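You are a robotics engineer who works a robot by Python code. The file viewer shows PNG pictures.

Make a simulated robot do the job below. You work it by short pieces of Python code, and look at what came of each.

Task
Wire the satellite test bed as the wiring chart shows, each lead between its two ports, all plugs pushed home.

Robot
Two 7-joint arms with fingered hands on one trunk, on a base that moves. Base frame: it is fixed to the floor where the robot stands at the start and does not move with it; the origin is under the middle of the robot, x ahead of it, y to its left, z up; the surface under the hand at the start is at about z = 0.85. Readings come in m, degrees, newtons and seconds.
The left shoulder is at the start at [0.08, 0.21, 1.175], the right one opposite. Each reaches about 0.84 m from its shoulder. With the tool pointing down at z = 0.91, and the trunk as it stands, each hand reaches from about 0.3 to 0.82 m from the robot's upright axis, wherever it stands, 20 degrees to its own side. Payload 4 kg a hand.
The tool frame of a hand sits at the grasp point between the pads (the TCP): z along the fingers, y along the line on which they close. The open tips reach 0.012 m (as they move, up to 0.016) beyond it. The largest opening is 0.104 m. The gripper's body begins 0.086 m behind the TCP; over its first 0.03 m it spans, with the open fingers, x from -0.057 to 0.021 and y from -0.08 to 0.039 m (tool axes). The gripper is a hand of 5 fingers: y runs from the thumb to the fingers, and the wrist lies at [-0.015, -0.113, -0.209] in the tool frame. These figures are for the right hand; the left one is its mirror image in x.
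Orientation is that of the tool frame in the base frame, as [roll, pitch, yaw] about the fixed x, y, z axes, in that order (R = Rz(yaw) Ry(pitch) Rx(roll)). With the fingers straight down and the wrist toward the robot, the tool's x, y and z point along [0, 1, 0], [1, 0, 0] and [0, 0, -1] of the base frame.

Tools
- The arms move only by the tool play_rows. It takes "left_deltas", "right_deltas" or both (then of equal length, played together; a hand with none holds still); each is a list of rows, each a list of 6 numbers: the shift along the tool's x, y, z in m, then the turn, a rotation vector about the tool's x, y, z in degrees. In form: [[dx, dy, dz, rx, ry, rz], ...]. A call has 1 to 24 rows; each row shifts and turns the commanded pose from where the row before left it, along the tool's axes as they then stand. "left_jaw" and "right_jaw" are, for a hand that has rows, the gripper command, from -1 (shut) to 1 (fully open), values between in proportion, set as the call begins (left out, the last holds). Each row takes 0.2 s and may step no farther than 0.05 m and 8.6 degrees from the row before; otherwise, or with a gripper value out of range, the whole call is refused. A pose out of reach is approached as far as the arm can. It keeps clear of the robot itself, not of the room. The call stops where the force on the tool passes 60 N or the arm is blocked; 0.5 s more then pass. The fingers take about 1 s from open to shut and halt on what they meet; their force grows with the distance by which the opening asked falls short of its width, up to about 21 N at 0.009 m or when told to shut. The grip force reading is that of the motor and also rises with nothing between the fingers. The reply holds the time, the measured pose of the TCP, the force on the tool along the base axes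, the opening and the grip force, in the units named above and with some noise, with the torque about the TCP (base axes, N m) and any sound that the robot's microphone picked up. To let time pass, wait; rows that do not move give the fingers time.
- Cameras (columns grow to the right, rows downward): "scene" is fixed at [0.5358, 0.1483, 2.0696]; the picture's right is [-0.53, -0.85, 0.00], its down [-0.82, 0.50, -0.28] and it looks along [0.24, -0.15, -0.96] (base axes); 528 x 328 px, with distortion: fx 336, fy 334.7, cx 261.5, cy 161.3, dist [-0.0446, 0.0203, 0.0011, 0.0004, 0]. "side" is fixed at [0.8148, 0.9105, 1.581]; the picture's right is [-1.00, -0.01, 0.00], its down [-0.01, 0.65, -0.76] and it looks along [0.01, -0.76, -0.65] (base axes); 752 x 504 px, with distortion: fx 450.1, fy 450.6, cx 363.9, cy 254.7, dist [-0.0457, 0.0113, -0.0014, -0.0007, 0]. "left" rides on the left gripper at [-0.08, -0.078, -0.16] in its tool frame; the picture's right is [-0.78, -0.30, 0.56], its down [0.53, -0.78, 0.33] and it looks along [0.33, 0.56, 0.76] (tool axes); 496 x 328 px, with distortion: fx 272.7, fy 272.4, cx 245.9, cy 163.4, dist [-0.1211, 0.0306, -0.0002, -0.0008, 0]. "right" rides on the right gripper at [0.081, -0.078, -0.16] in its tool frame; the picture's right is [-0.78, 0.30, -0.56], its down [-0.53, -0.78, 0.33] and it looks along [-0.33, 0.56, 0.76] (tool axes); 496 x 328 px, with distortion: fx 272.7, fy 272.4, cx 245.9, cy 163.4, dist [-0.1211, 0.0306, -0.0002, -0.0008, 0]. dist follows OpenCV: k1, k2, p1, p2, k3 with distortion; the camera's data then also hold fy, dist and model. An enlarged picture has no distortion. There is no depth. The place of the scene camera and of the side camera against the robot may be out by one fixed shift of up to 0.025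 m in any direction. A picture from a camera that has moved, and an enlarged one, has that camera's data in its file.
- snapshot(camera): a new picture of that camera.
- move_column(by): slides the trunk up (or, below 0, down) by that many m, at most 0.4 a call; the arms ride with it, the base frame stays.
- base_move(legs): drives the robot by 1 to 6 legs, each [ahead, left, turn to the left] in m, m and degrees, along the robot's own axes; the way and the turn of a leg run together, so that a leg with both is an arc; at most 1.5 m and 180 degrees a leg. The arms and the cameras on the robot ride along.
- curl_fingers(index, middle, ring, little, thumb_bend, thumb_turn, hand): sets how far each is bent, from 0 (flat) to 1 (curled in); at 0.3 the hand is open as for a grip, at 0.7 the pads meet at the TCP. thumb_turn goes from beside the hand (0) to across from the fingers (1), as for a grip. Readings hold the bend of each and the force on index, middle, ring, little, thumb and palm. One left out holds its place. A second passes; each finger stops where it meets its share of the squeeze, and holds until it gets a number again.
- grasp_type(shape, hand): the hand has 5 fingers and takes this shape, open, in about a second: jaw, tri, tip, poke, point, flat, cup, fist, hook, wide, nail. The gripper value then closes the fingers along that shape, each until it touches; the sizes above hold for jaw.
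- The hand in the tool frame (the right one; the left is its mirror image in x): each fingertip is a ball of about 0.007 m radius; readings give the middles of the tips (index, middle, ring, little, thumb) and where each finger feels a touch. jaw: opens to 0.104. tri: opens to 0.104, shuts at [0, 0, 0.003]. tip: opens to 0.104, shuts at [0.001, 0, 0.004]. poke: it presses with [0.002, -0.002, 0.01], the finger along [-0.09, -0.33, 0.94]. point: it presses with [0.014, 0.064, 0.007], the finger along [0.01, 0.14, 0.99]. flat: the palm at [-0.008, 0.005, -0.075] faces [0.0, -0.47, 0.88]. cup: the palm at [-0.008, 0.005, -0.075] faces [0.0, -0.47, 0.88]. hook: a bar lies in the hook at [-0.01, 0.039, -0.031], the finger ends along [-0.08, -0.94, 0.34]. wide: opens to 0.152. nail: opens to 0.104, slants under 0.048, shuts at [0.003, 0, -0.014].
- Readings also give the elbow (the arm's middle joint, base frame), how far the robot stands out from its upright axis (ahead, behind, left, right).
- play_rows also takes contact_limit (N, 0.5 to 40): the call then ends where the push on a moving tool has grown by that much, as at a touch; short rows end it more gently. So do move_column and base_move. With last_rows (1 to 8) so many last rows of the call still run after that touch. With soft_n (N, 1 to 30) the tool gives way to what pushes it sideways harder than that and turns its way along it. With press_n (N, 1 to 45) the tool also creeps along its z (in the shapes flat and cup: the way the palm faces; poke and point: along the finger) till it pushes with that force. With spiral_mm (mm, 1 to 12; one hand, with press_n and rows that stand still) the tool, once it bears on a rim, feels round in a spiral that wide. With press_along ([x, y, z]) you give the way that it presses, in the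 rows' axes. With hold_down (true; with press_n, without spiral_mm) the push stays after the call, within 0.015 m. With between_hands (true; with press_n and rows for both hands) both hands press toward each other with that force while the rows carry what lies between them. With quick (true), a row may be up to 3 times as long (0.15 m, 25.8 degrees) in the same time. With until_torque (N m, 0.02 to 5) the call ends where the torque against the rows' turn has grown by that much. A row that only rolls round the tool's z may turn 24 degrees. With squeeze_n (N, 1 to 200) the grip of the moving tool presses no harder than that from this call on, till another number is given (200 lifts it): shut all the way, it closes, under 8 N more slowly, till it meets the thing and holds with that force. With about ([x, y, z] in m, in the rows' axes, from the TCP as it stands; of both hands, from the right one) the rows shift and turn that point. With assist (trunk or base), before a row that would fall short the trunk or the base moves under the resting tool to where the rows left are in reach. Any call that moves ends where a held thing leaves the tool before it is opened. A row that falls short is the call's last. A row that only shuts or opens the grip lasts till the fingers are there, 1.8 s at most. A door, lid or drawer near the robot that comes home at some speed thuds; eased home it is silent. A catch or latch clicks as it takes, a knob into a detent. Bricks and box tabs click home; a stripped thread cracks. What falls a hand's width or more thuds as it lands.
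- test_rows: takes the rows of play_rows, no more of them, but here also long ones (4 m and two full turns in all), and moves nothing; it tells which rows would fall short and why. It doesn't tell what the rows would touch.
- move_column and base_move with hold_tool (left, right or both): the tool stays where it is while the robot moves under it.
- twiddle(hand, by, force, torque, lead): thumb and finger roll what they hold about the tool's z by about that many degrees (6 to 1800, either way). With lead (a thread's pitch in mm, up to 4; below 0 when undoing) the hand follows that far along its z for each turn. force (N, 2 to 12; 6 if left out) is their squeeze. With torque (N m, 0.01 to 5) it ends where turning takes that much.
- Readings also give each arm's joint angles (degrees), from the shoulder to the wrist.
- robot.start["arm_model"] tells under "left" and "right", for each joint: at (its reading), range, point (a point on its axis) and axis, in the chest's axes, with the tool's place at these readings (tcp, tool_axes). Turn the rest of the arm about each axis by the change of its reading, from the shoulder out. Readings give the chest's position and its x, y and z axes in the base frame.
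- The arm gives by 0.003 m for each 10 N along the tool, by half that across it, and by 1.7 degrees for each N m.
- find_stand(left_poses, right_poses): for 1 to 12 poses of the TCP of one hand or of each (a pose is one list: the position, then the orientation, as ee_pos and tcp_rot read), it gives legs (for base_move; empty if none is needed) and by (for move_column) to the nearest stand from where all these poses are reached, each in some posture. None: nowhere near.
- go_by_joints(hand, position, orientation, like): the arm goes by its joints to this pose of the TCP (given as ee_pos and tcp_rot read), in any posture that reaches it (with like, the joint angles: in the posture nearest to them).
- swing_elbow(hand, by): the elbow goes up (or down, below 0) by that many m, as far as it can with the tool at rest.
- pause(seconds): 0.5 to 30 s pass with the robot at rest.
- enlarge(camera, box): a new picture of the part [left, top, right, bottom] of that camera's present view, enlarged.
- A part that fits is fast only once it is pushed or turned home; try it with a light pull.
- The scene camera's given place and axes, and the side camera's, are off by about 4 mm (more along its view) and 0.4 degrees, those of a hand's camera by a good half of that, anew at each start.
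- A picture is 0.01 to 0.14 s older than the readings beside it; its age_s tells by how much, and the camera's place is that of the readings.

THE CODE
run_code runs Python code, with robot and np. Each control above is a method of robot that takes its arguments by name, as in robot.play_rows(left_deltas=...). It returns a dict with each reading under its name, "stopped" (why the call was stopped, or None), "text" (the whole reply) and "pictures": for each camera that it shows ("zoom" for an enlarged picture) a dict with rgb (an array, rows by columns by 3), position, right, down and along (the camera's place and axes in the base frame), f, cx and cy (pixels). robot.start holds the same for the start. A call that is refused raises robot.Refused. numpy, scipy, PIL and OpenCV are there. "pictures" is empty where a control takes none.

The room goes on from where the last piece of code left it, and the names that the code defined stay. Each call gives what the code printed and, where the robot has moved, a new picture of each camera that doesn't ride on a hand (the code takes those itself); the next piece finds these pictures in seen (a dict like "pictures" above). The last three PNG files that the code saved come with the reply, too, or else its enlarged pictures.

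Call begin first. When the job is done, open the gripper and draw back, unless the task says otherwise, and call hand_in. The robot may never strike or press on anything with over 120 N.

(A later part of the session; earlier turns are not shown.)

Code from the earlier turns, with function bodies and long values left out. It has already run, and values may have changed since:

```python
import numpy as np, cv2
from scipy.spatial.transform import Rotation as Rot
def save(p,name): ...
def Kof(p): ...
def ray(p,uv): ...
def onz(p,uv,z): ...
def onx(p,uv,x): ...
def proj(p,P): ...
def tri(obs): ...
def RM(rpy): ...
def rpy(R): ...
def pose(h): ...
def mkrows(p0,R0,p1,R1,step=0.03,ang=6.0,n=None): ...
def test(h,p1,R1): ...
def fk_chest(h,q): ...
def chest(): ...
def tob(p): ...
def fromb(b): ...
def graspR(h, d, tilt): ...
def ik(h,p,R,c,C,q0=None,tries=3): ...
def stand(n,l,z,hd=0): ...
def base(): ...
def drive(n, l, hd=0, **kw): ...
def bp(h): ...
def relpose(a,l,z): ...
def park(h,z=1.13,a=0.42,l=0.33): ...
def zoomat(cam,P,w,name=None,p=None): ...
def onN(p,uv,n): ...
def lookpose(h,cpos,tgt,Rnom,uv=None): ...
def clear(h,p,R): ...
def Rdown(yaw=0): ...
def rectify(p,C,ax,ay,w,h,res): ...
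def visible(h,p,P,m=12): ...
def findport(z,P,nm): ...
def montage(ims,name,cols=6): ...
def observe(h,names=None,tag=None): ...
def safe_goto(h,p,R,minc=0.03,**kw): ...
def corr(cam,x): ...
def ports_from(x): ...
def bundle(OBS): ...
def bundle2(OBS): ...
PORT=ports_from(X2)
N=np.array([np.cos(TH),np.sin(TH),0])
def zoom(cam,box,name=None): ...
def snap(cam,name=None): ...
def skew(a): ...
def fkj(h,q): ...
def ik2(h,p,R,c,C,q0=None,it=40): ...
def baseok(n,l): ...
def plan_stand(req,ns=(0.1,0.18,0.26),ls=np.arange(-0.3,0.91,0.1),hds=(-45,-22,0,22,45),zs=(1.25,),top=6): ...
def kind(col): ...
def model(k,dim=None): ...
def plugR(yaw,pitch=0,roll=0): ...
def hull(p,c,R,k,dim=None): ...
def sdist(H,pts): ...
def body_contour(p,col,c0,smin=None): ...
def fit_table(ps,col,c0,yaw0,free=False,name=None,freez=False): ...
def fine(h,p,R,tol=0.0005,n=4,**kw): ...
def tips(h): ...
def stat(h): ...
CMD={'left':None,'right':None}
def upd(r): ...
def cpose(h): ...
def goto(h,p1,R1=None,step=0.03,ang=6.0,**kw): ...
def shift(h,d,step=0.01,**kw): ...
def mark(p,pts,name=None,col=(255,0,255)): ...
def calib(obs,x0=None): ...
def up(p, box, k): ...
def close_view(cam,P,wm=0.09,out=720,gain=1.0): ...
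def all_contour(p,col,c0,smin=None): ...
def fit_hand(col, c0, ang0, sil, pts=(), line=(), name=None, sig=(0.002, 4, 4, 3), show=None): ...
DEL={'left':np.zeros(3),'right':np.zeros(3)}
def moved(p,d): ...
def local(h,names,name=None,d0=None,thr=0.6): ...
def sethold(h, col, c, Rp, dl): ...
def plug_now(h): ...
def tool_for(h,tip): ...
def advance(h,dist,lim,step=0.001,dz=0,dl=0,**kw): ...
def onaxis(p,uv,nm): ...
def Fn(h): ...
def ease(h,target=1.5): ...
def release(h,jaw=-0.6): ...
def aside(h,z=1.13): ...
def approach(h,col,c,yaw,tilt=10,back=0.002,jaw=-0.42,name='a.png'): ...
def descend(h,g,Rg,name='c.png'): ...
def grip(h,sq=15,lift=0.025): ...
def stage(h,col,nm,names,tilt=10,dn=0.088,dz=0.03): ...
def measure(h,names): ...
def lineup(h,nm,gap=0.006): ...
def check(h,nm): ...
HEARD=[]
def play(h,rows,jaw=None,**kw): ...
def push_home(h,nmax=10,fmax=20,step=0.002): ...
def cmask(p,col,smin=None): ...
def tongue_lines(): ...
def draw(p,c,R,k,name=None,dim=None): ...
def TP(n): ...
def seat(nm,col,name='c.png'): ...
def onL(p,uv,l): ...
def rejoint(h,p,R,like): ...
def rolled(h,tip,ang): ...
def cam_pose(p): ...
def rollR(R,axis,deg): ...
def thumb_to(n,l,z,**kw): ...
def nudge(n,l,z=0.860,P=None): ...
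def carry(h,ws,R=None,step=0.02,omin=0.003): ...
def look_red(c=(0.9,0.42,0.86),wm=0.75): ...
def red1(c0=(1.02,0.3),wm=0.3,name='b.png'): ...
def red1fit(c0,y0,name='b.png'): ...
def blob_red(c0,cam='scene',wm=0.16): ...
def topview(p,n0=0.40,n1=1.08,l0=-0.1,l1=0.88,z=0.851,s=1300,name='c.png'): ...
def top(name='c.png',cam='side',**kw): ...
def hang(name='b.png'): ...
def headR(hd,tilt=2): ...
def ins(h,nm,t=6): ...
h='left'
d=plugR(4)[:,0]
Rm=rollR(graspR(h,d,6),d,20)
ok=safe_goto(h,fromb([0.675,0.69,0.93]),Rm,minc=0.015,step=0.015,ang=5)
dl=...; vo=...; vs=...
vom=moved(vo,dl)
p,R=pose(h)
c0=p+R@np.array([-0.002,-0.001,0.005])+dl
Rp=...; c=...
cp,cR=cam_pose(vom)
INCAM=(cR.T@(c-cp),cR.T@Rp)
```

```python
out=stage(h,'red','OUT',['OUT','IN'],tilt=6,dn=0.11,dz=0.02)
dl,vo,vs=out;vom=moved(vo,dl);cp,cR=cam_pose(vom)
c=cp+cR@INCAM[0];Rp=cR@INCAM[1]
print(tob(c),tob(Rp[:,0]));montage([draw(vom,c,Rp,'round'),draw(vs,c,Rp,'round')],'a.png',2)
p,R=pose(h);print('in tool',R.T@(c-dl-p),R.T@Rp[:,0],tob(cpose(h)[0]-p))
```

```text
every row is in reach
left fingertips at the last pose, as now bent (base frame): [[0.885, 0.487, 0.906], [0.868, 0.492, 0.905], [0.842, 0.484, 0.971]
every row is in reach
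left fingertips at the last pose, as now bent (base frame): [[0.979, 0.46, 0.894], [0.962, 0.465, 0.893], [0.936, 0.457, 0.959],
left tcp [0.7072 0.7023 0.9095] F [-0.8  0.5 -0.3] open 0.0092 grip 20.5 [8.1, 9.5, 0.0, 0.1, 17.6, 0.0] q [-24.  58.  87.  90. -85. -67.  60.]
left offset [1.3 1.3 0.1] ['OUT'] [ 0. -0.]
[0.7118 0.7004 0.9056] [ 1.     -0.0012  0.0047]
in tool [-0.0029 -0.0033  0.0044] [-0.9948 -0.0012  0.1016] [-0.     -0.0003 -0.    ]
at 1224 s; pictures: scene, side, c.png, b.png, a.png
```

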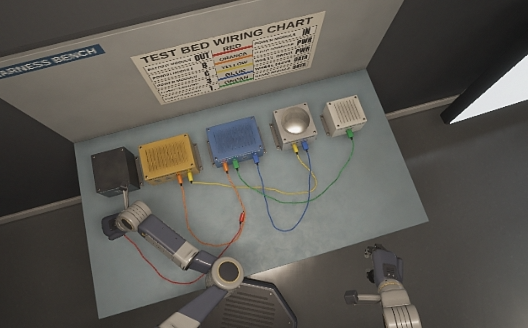

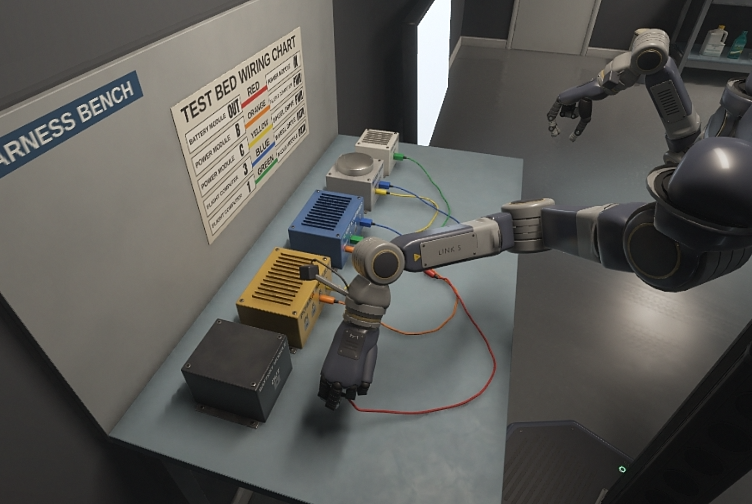

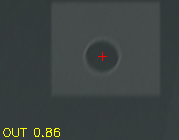

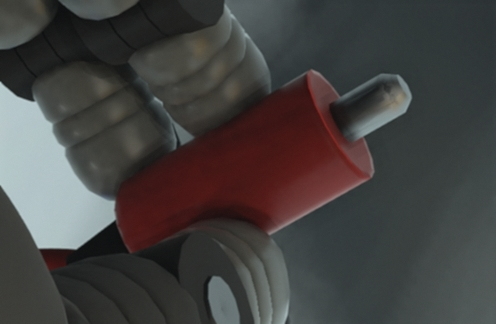

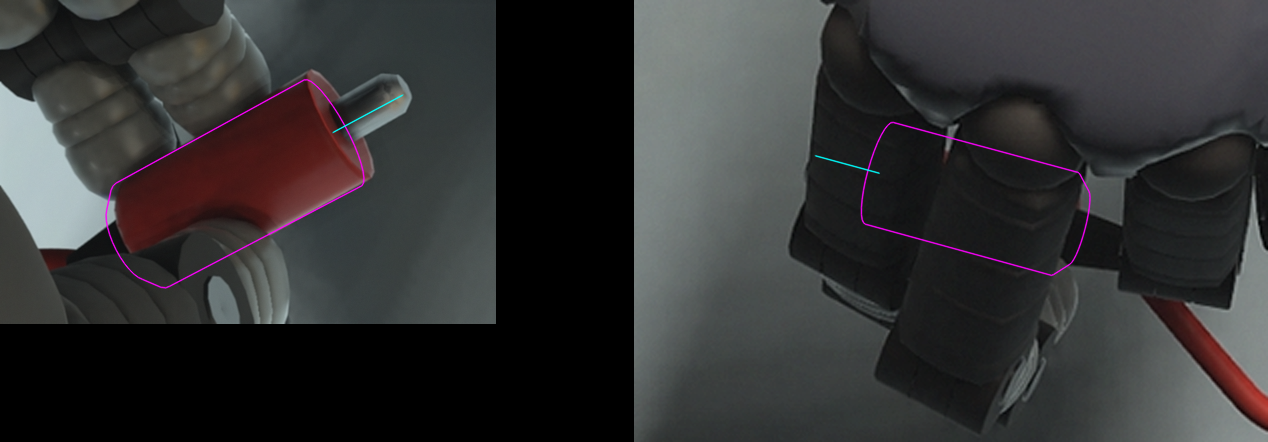

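```python
dist=np.linalg.norm(INCAM[0])
c3,Rp3=fit_hand('red',c,(0,0.2,0),[vom],pts=[(vom,(0.0222,0,0),(391,95))]*4,name='a.png',sig=(0.002,0.5,0.5,3))
v=c3-vom['position'];print(np.linalg.norm(v),dist);c3=vom['position']+v/np.linalg.norm(v)*dist
montage([draw(vom,c3,Rp3,'round'),draw(vs,c3,Rp3,'round')],'a.png',2)
print('in tool',R.T@(c3-dl-p),R.T@Rp3[:,0])
print('boot ray miss', [ (lambda o,u:(np.cross(u,Rp3[:,0])@(c3-o))/np.linalg.norm(np.cross(u,Rp3[:,0])))(*ray(vs,uv))*1000 for uv in [(455,240),(482,247)]])
```

```text
dx [ 0.8  0.9 -2.1  1.2  0.4 -1.7] ypr [ 1.2  0.6 -1.7] tip [0.7375 0.7018 0.9037]
0.20105215377020194 0.1991152349821042
in tool [-0.0042 -0.0031  0.005 ] [-0.9951  0.0201  0.0964]
boot ray miss [np.float64(1.256514111304357), np.float64(1.2712587852106487)]
at 1224 s; pictures: a.png
```

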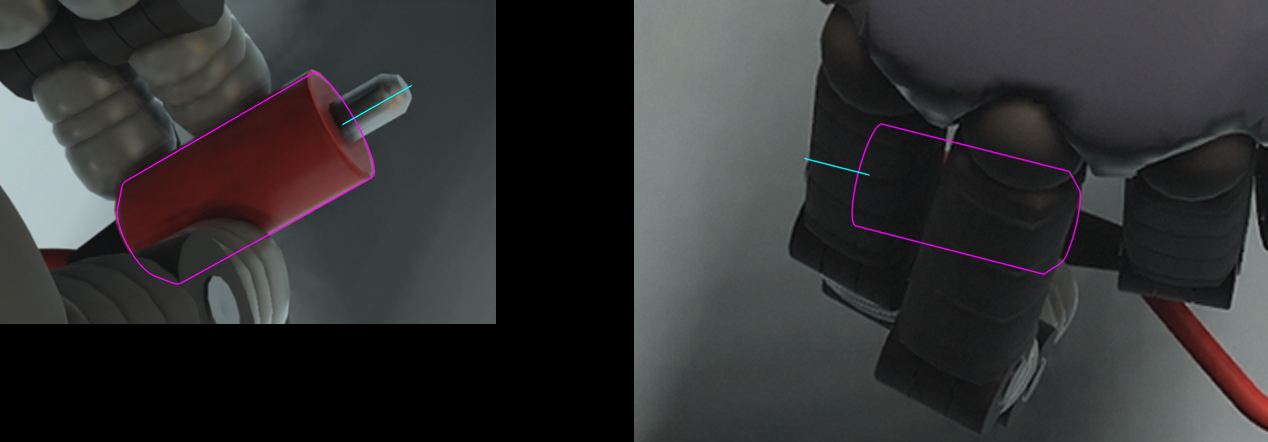

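```python
c,Rp=fit_hand('red',c3,(1,0.3,0),[vom],pts=[(vom,(0.0222,0,0),(391,95))]*4,line=[(vs,(470,243))],name='a.png',sig=(0.0006,0.7,0.7,3),show=[vs])
print(np.linalg.norm(c-vom['position']),'in tool',R.T@(c-dl-p),R.T@Rp[:,0])
sethold(h,'red',c,Rp,dl);CMD[h]=pose(h)
o=lineup(h,'OUT')
```

```text
dx [-0.4  0.5 -1.1  0.3  0.5 -1.6] ypr [ 1.3  0.8 -1.6] tip [0.7376 0.7016 0.9044]
0.20035851216260864 in tool [-0.0037 -0.0026  0.006 ] [-0.9955  0.0232  0.0921]
left tcp [0.7809 0.7026 0.8941] F [ 0.2  0.5 -1. ] open 0.0095 grip 13.8 [5.7, 5.7, 0.0, 0.0, 10.5, 0.1] q [-12.  61.  80.  70. -91. -66.  68.]
tip [0.811  0.7017 0.8889] port [0.817  0.702  0.8891]
at 1228 s; pictures: scene, side, a.png, b.png, c.png
```

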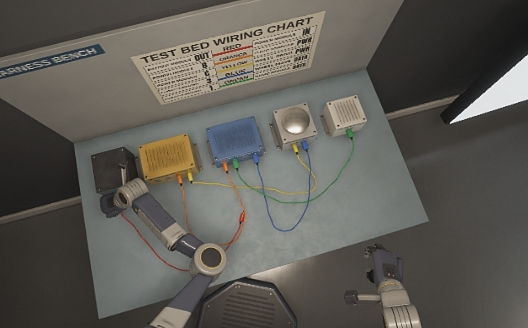

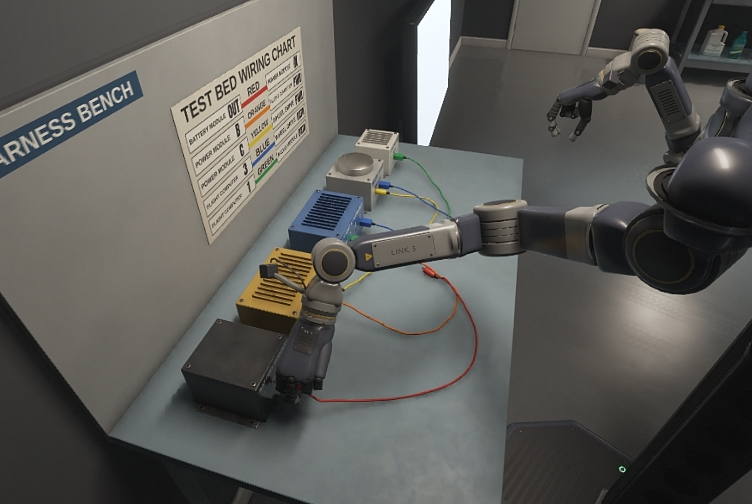

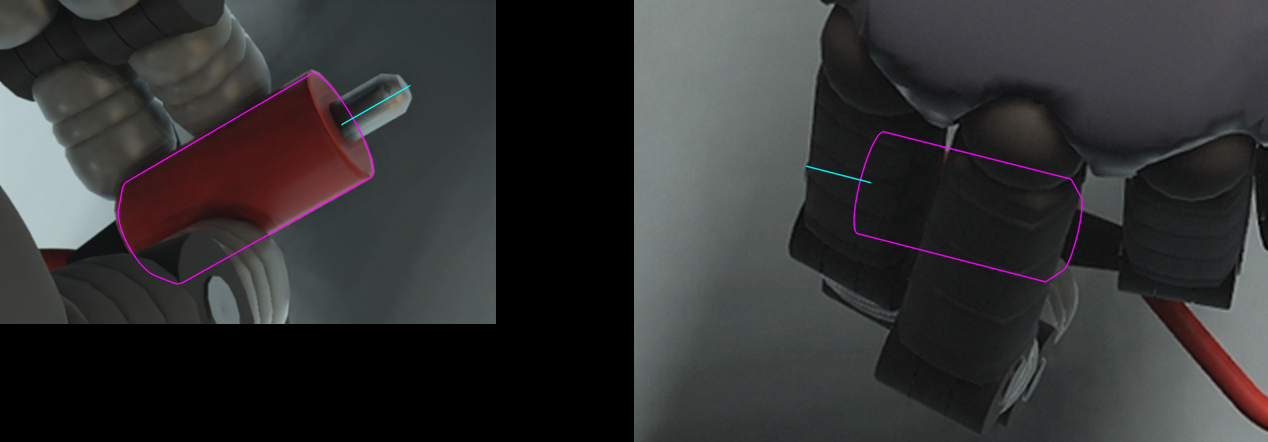

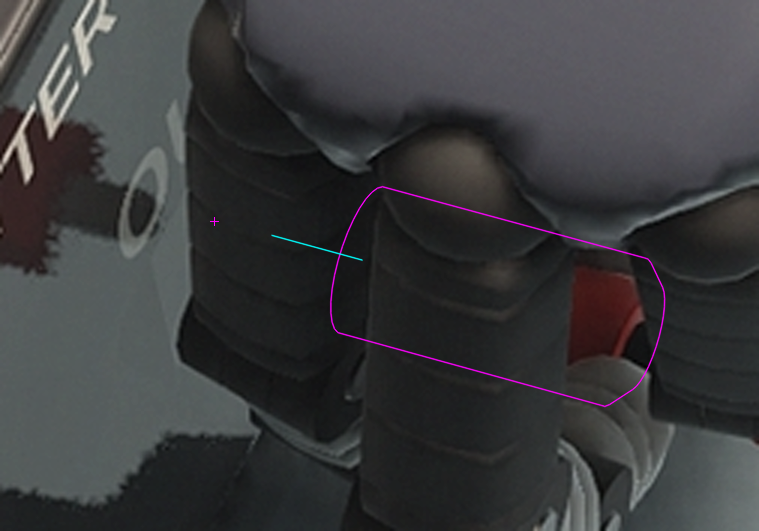

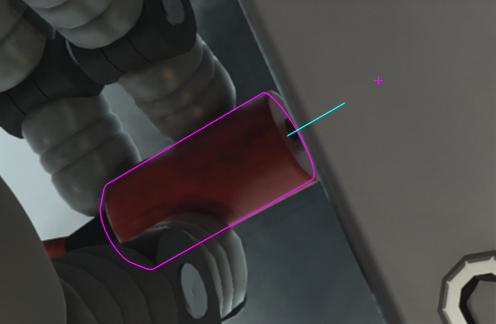

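```python
r=advance(h,0.011,4);stat(h)
vo2=zoomat(h,plug_now(h)[2]+0.008*N-DEL[h],100,'c.png')
```

```text
STOPPED: stopped in row 11 (left hand): the force on the tool changed by as much as was asked; the commanded pose now lies on the row's line, as far along as the tool got
tip [818.4 703.7 886.6] F [-2.8  1.9  0.7] fing [10.1, 10.4, 0.0, 0.1, 16.6, 0.0]
left tcp [0.7879 0.7052 0.8921] F [-3.4  2.4 -0.2] open 0.0094 grip 20.0 [10.1, 10.4, 0.0, 0.1, 16.6, 0.0] q [-10.  61.  79.  67. -91. -67.  69.]
at 1232 s; pictures: scene, side, c.png
```

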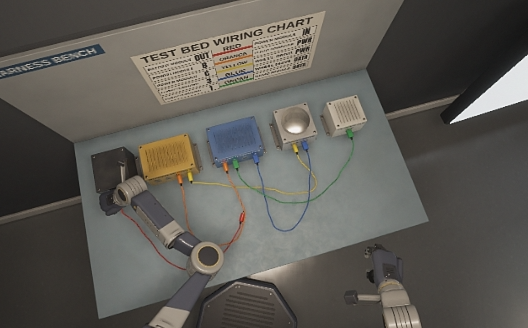

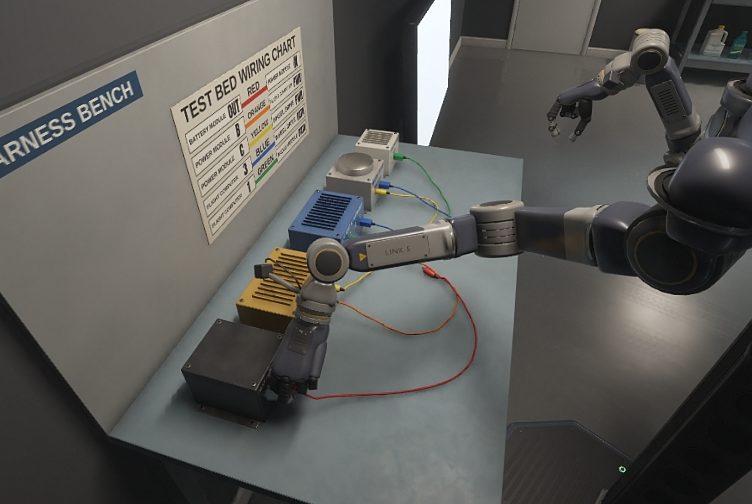

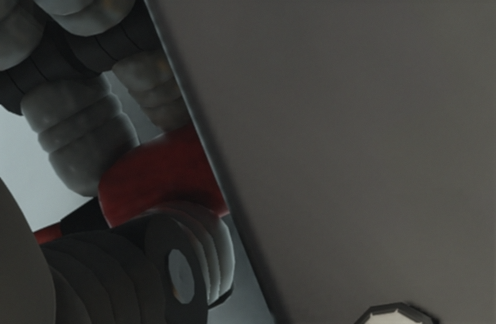

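```python
r=play(h,[[0]*6]*5);print(tob(r['left_mean force']).round(2),tob(np.array(r['left_ft_torque'])).round(3),bp(h),tob(cpose(h)[0]));print(r.get('left_touch'))
vs=close_view('side',PORT['OUT']-0.005*N,wm=0.075,gain=1.8);mark(vs,PORT['OUT'],'b.png')
vv=close_view('scene',PORT['OUT']-0.015*N,wm=0.12,gain=1.8);mark(vv,PORT['OUT'],'c.png')
```

```text
[-2.61  1.9   0.81] [ 0.032 -0.001  0.09 ] [0.7878 0.7052 0.8921] [0.7881 0.7051 0.8922]
[[-0.0087, 0.006, 0.0048], [0.0063, 0.0068, 0.0022], None, None, [-0.0011, -0.0066, 0.0042]]
at 1233 s; pictures: scene, side, b.png, c.png
```

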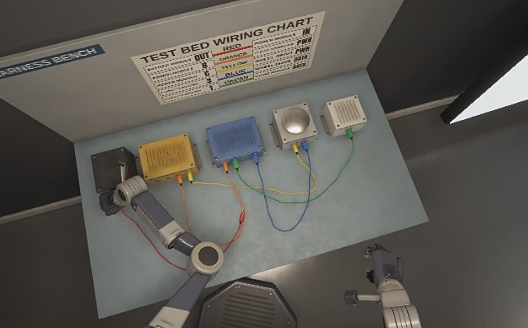

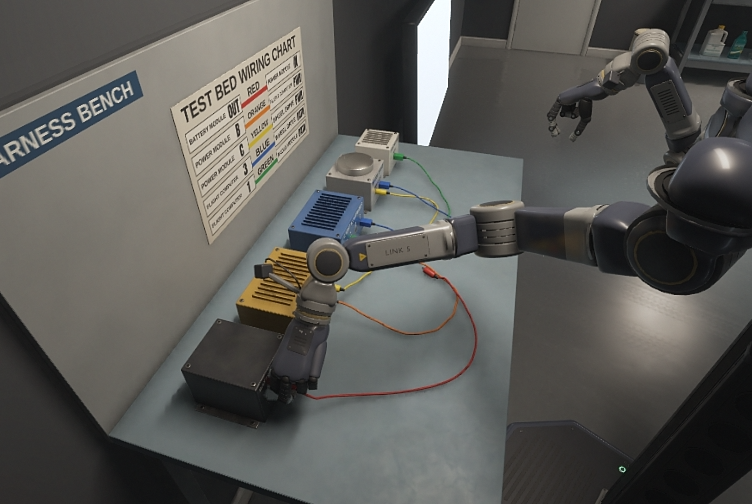

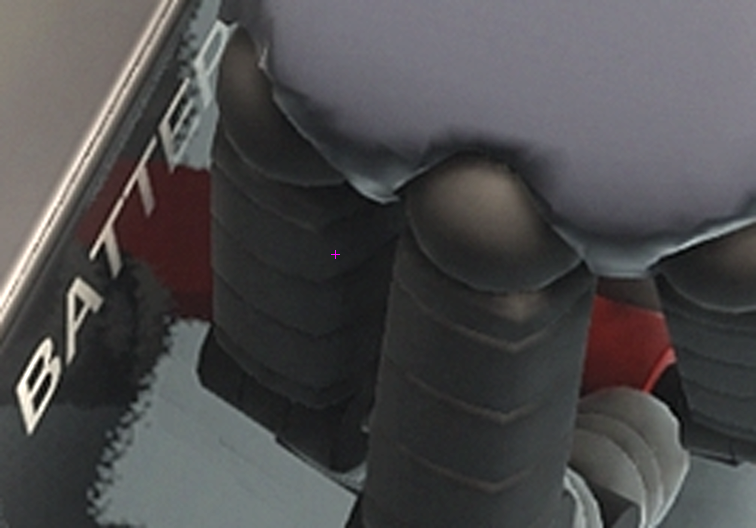

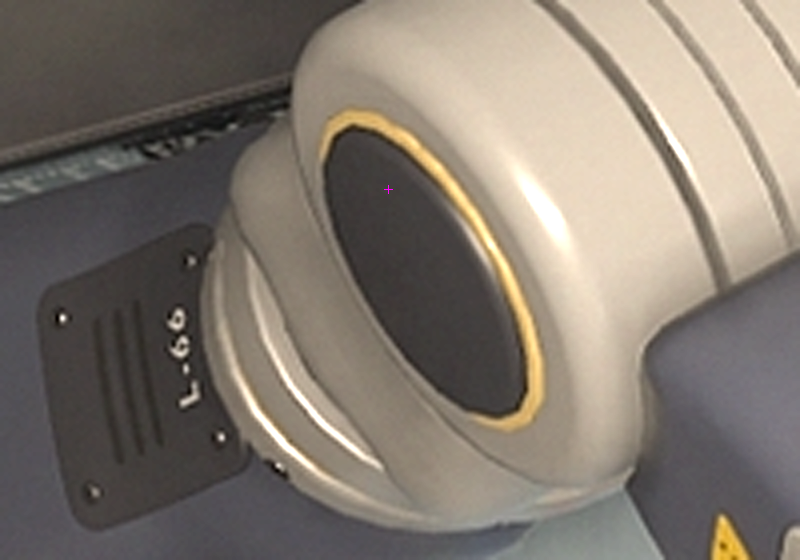

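```python
r=advance(h,0.0003,4,dl=0.0012,dz=0.0005)
r=advance(h,0.002,3)
```

```text
tip [818.5 704.5 887.1] F [-3.9  1.8  0.2] fing [9.9, 10.5, 0.0, 0.0, 16.8, 0.0]
STOPPED: stopped in row 3 (left hand): the force on the tool changed by as much as was asked; the commanded pose now lies on the row's line, as far along as the tool got
tip [819.8 703.2 887.2] F [-3.1  0.1  0.7] fing [9.7, 7.8, 0.1, 0.0, 17.5, 0.1]
at 1237 s; pictures: scene, side
```

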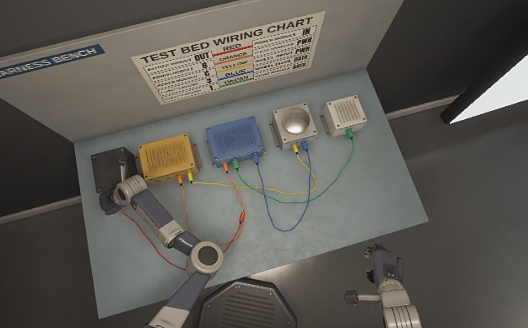

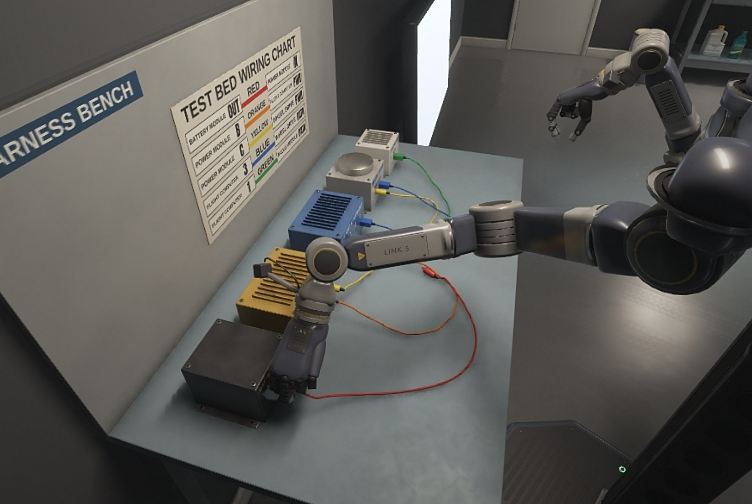

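```python
vA=o[1]
vB=moved(zoomat(h,plug_now(h)[2]+0.004*N-DEL[h],100),DEL[h])
tip,Rp_,c_=plug_now(h)
def big(v,k=2):
    q=up(v,[0,0,495,323],k);q['rgb']=np.clip(q['rgb']*1.6,0,255).astype(np.uint8);return q
A_,B_=big(vA),big(vB)
save(A_,'a.png');draw(B_,c_,Rp_,'round','b.png');print(A_['rgb'].shape,tob(tip))
```

```text
(646, 990, 3) [0.8198 0.7032 0.8872]
at 1237 s; pictures: a.png, b.png
```

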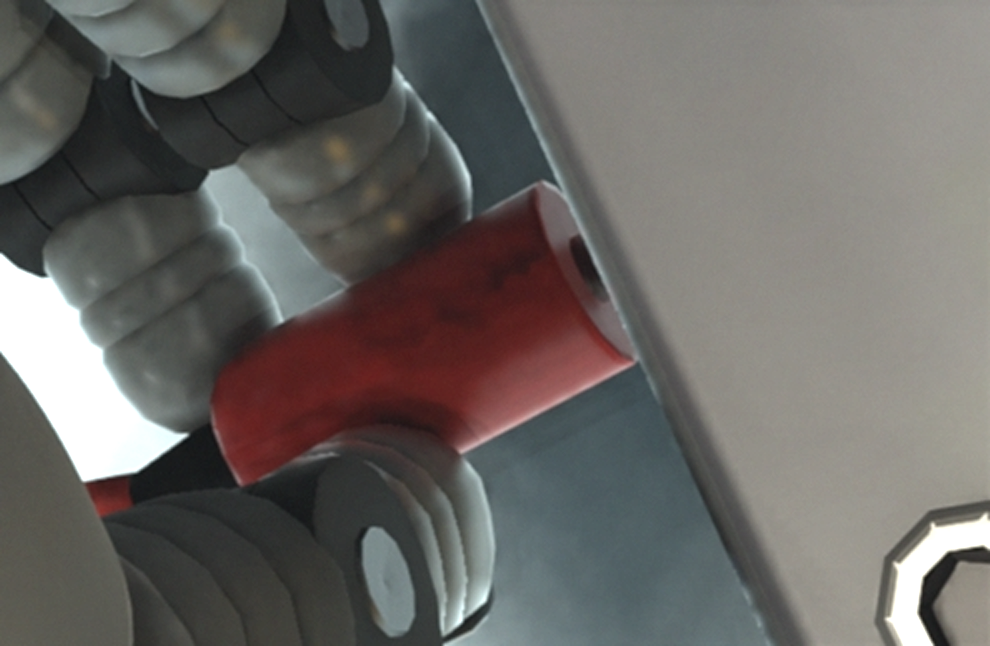

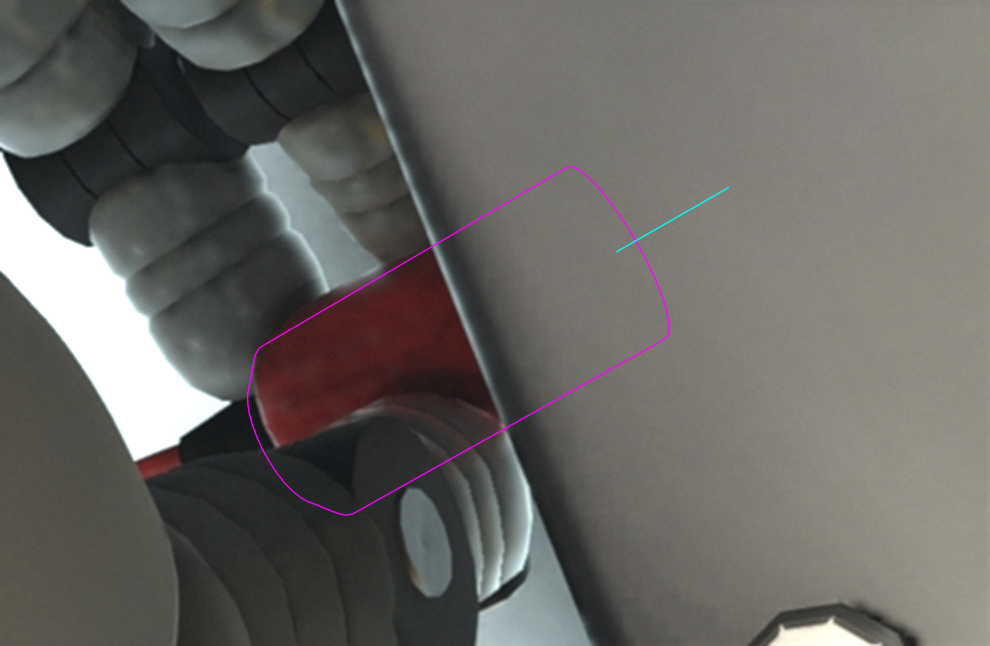

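```python
for ze in (0.955,0.96,0.965):
    eA=[tob(onz(A_,uv,ze))[0] for uv in [(476,0),(634,352),(770,646)]];eB=[tob(onz(B_,uv,ze))[0] for uv in [(335,0),(500,415),(592,646)]]
    print(ze,np.round(eA,4),np.round(eB,4))
print(tob(onz(A_,(133,488),0.889)),tob(onz(B_,(182,452),0.888)))
print(tob(onz(A_,(215,383),0.893)),tob(onz(B_,(254,362),0.892)))
print(tob(A_['position']),tob(B_['position']))
```

```text
0.955 [0.8197 0.8196 0.8197] [0.8207 0.8207 0.8207]
0.96 [0.8209 0.8209 0.821 ] [0.8225 0.8225 0.8225]
0.965 [0.8222 0.8221 0.8222] [0.8242 0.8242 0.8242]
[0.762  0.7044 0.889 ] [0.7715 0.7066 0.888 ]
[0.7732 0.7066 0.893 ] [0.7816 0.7081 0.892 ]
[0.8464 0.6225 1.0605] [0.8579 0.6235 1.0607]
at 1237 s; pictures: none, as the robot has not moved
```

```python
def feel(h,a=0.0015):
    for dv in [(0,0,a),(0,0,-2*a),(0,0,a),(0,a,0),(0,-2*a,0),(0,a,0)]:
        shift(h,dv,step=0.001);r=play(h,[[0]*6]*3)
        print((tob(plug_now(h)[0])*1000).round(1),tob(r[h+'_mean force']).round(1))
feel(h)
```

```text
[819.8 703.1 889.1] [-2.9 -0.5 -0.6]
[820.  703.4 886.5] [-1.8 -0.3  1.1]
[820.2 703.5 888.1] [-1.5  0.2  0.1]
[820.2 705.  888.1] [-1.1 -1.   0.2]
[819.9 702.1 888.1] [-1.1  0.8  0.6]
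[819.9 703.4 888. ] [-2.3  0.5  0.3]
at 1246 s; pictures: scene, side
```

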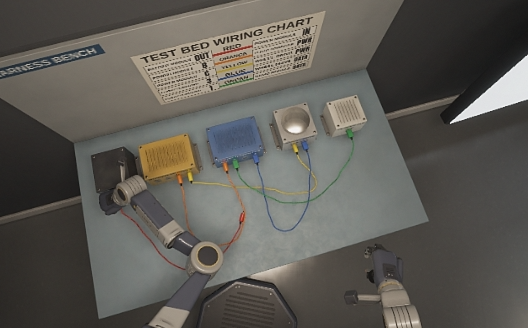

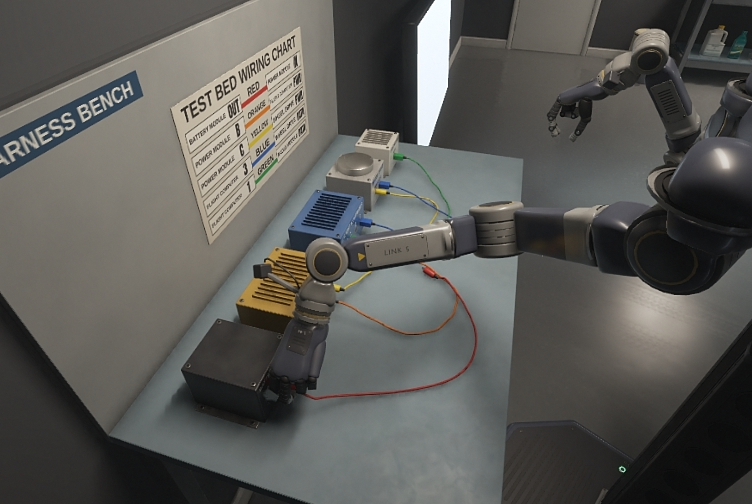

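```python
ok=push_home(h,nmax=3,fmax=10);print(ok,HEARD);stat(h)
vB=zoomat(h,plug_now(h)[2]-DEL[h],100);draw(big(moved(vB,DEL[h])),plug_now(h)[2],plug_now(h)[1],'round','b.png');
```

```text
tip [821.4 703.7 888. ] F [-6.   1.2 -0.9] fing [8.8, 11.1, 0.0, 0.1, 16.7, 0.1]
tip [822.4 703.9 887.9] F [-8.4  1.5  0.5] fing [9.5, 11.7, 0.0, 0.1, 17.2, 0.0]
tip [823.3 704.  887.7] F [-11.7   2.1   0.2] fing [9.2, 12.3, 0.0, 0.0, 17.0, 0.1]
False []
left tcp [0.7905 0.7052 0.8931] F [-11.1   2.2  -0.6] open 0.0092 grip 20.2 [9.2, 12.3, 0.0, 0.0, 17.0, 0.1] q [ -8.  61.  78.  65. -92. -68.  70.]
at 1251 s; pictures: scene, side, b.png
```

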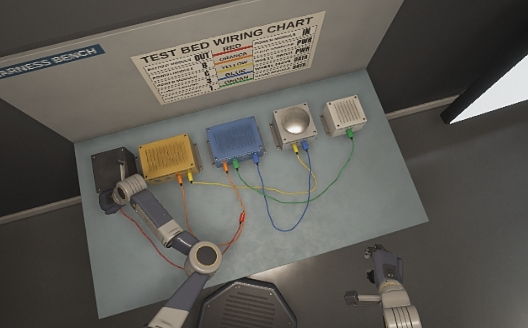

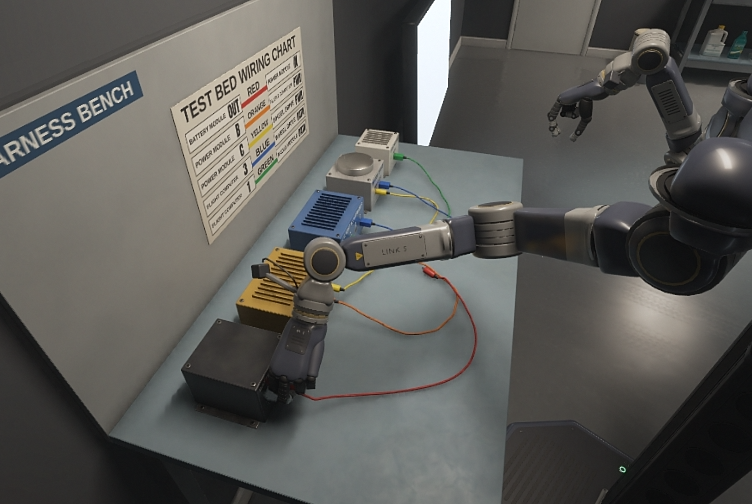

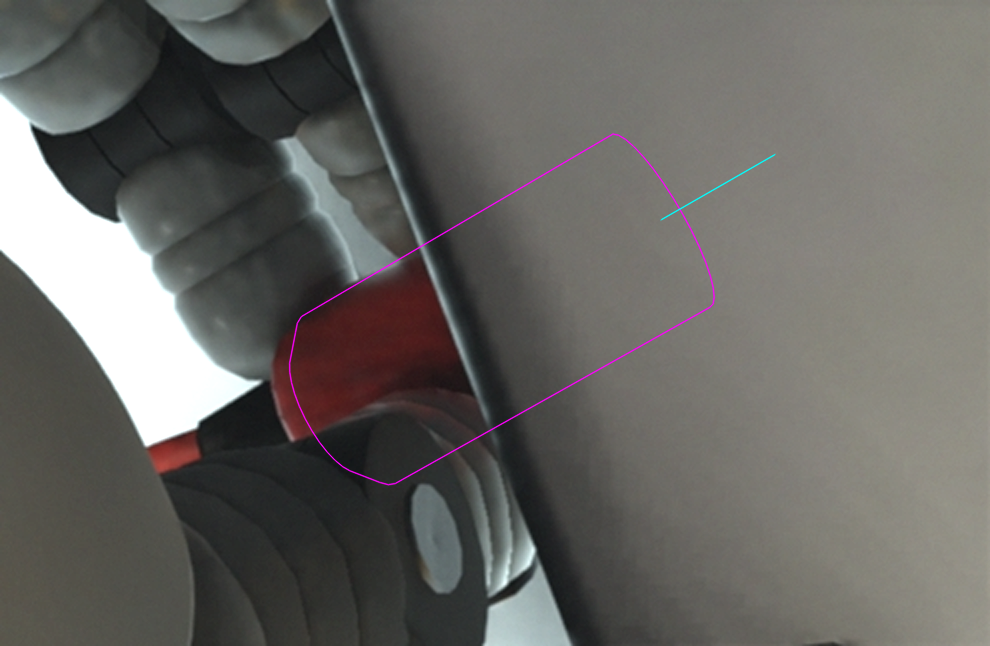

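```python
ok=push_home(h,nmax=4,fmax=16.5);print(ok,HEARD);stat(h)
vB=zoomat(h,plug_now(h)[2]-DEL[h],100);B2=big(moved(vB,DEL[h]));draw(B2,plug_now(h)[2],plug_now(h)[1],'round','b.png');
```

```text
tip [824.6 704.5 887.5] F [-13.8   2.1   0.8] fing [9.3, 9.8, 0.0, 0.1, 16.8, 0.0]
tip [825.6 704.9 887.3] F [-16.9   2.    1.3] fing [9.4, 12.0, 0.1, 0.0, 17.1, 0.0]
False []
left tcp [0.792  0.7064 0.894 ] F [-15.    2.3   1.4] open 0.0088 grip 20.2 [9.4, 12.0, 0.1, 0.0, 17.1, 0.0] q [ -8.  61.  78.  64. -92. -68.  71.]
at 1254 s; pictures: scene, side, b.png
```

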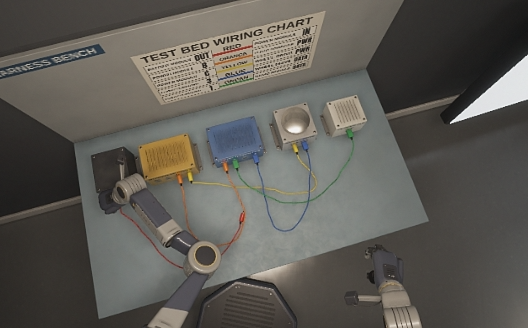

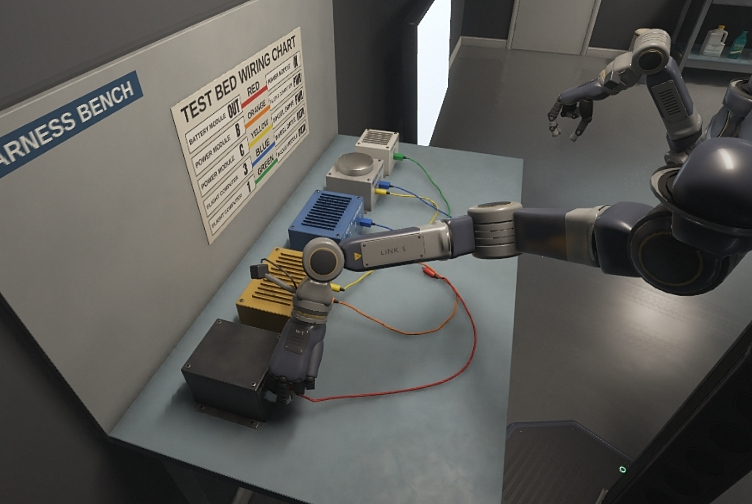

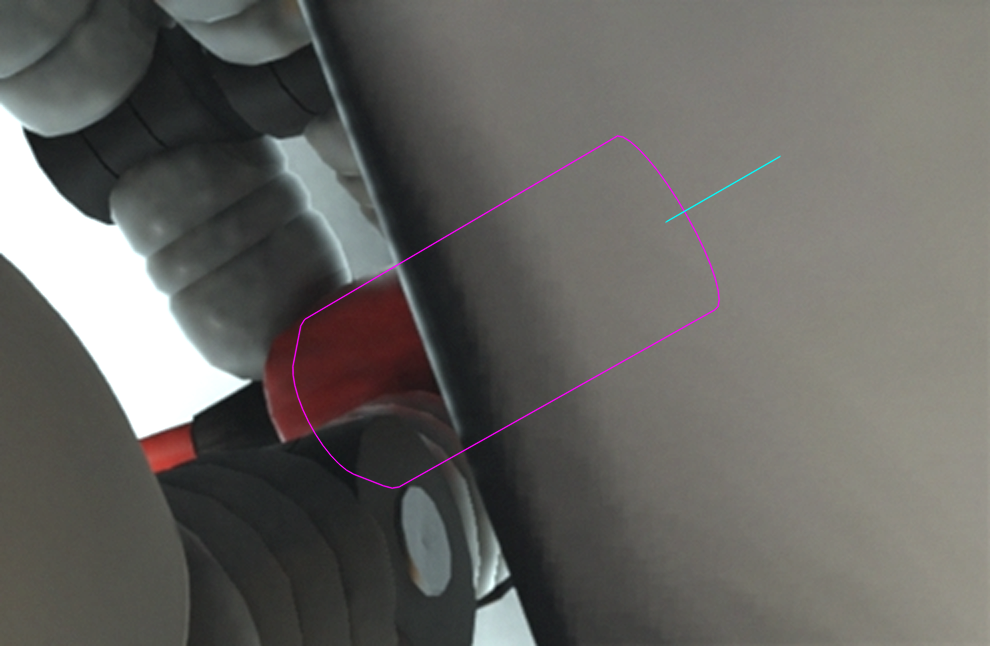

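```python
def depth(v,edge,boot,ze=0.952):
    e=np.mean([tob(onz(v,uv,ze))[0] for uv in edge]);b=tob(onz(v,boot,0.889));print('edge',e.round(4),'boot',b,'boot-edge',((b[0]-e)*1000).round(1))
depth(A_,[(476,0),(634,352),(770,646)],(133,488))
depth(B_,[(335,0),(500,415),(592,646)],(182,452))
depth(B2,[(298,0),(462,440),(536,646)],(193,438))
for i in range(4):
    shift(h,[-0.0018,0,0]);print(Fn(h).round(1),(bp(h)*1000).round(1))
vB=zoomat(h,plug_now(h)[2]-DEL[h],100);B3=big(moved(vB,DEL[h]));draw(B3,plug_now(h)[2],plug_now(h)[1],'round','b.png');
```

```text
edge 0.8189 boot [0.762  0.7044 0.889 ] boot-edge -56.8
edge 0.8197 boot [0.772  0.7061 0.889 ] boot-edge -47.6
edge 0.8204 boot [0.7745 0.7081 0.889 ] boot-edge -45.9
[-11.7   1.8   1.2] [793.4 706.9 893.5]
[-9.2  2.3  0.1] [793.2 705.7 894. ]
[-7.5  1.7  0.3] [793.  705.7 893.9]
[-4.4  1.5  0.6] [791.9 705.9 894.4]
at 1259 s; pictures: scene, side, b.png
```

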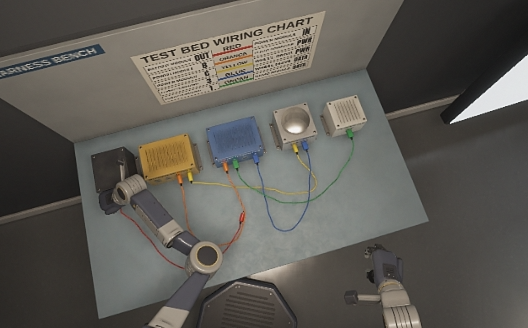

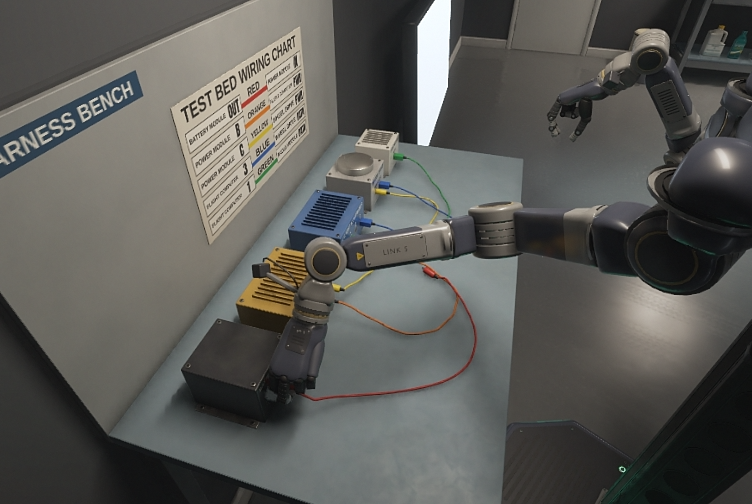

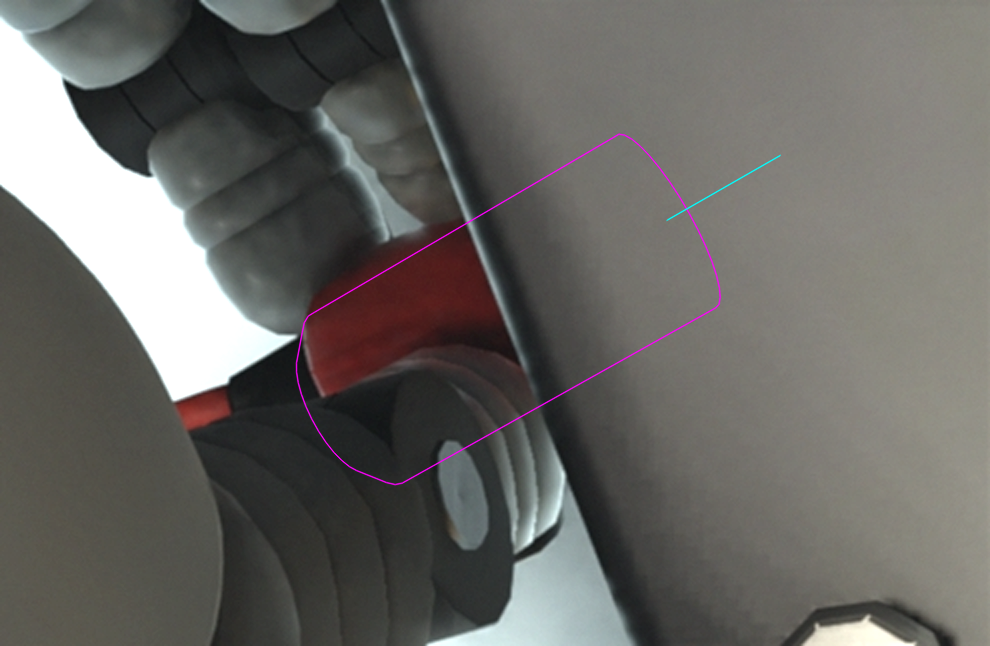

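```python
r=play(h,[[0]*6]*5);print(tob(r['left_mean force']).round(2),tob(np.array(r['left_ft_torque'])).round(3),bp(h),tob(cpose(h)[0]));print(r.get('left_touch'),r['left_fingertips'],r['left_finger forces'])
print(np.degrees(Rot.from_matrix(pose(h)[1]@cpose(h)[1].T).as_rotvec()).round(2))
vB=moved(zoomat(h,plug_now(h)[2]-0.008*N-DEL[h],90),DEL[h]);B4=big(vB);draw(B4,PORT['OUT']-0.020*N,plugR(0),'round','a.png')
vs=close_view('side',PORT['OUT']-0.025*N,wm=0.085,gain=1.8);draw(vs,PORT['OUT']-0.020*N,plugR(0),'round','b.png');
```

```text
[-4.2   1.72  0.31] [-0.018  0.026  0.01 ] [0.7918 0.7058 0.8944] [0.7902 0.706  0.8939]
[[-0.0066, 0.0058, 0.0039], [0.007, 0.0078, 0.0046], None, None, [0.0005, -0.0069, 0.0032]] [[-0.0075, 0.01, 0.0036], [0.0085, 0.0102, 0.0029], [0.0254, -0.0039, -0.0654], [0.037, -0.0047, -0.0712], [0.0015, -0.0122, 0.0018]] [10.0, 11.3, 0.0, 0.1, 16.4, 0.0]
[-0.01 -0.01 -0.  ]
at 1260 s; pictures: scene, side, a.png, b.png
```

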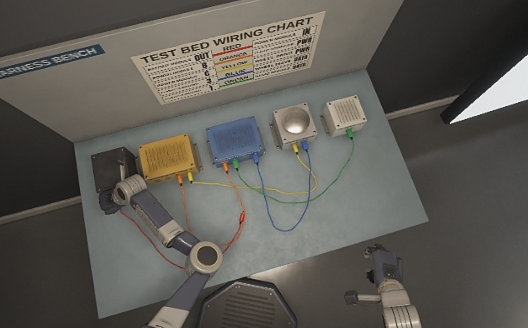

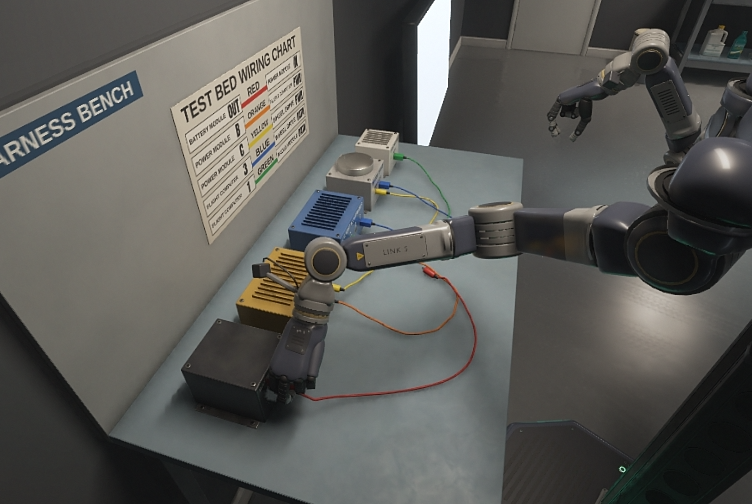

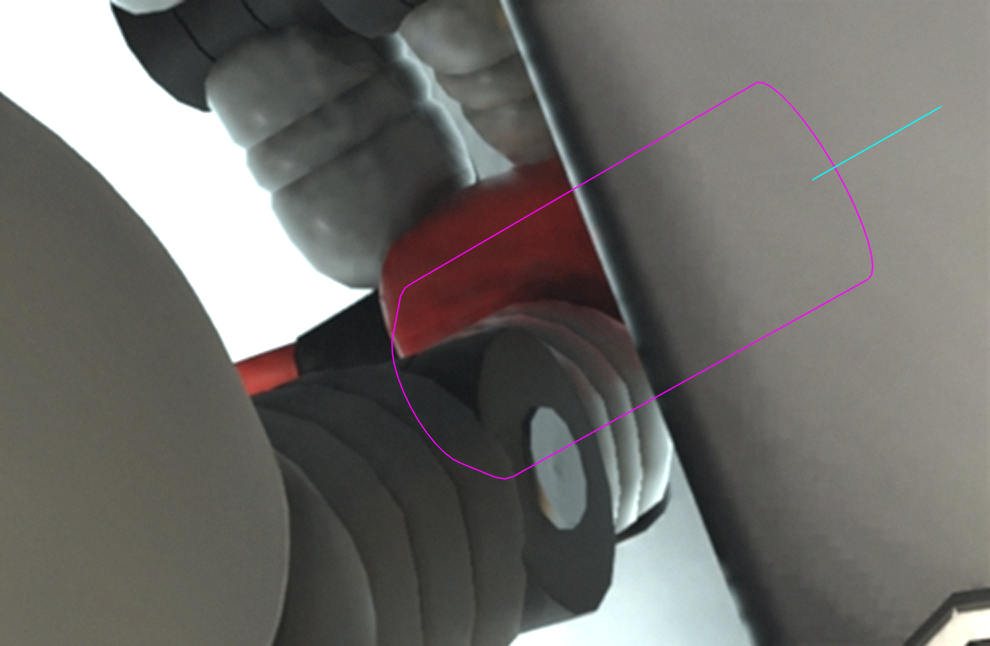

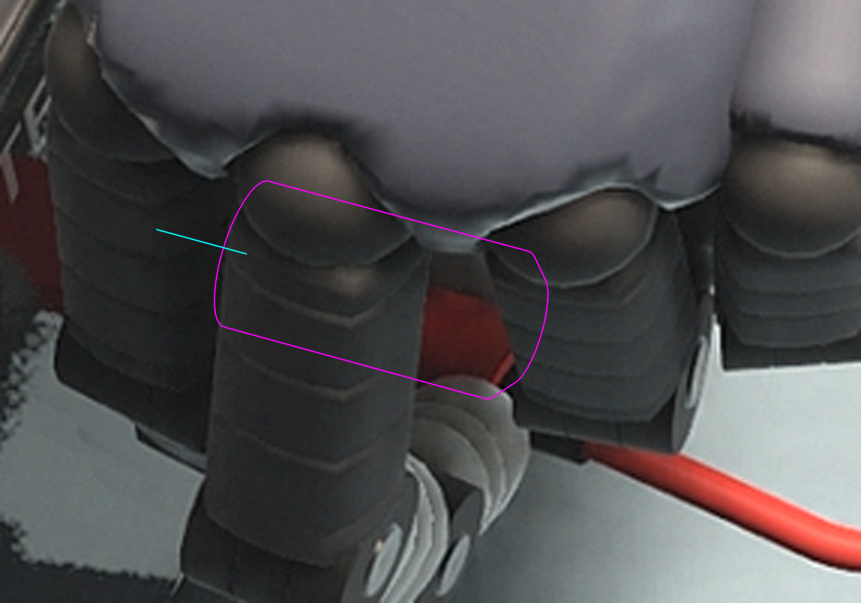

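```python
for i in range(3):
    shift(h,[-0.002,0,0]);print(Fn(h).round(1),(bp(h)*1000).round(1))
shift(h,[-0.02,0,0],step=0.003,contact_limit=5);stat(h)
d=plugR(4)[:,0];Rm=rollR(graspR(h,d,6),d,20)
ok=safe_goto(h,fromb([0.685,0.69,0.92]),Rm,minc=0.015,step=0.015,ang=5)
if ok:
    out=measure(h,['OUT']);dl,vo,vs=out
    vp=close_view('side',PORT['OUT'],wm=0.05,gain=2.0);mark(vp,PORT['OUT'],'c.png')
```

```text
[-1.4  0.8  0.5] [791.1 706.6 893.6]
[2.  1.1 0.9] [789.9 704.4 892.7]
[4.5 0.3 1.1] [789.8 705.3 894.3]
left tcp [0.7679 0.7042 0.894 ] F [-0.1  0.2 -1.1] open 0.0064 grip 14.2 [4.9, 5.3, 0.0, 0.0, 10.4, 0.0] q [-13.  59.  80.  73. -88. -67.  66.]
left tcp [0.6877 0.691  0.9209] F [-0.6  0.7 -0.7] open 0.007 grip 14.1 [5.3, 5.1, 0.0, 0.0, 11.3, 0.0] q [ -35.   47.   80.   85. -100.  -75.   82.]
left offset [1.3 1.1 0.2] ['OUT'] [ 0. -0.]
at 1269 s; pictures: scene, side, b.png, a.png, c.png
```

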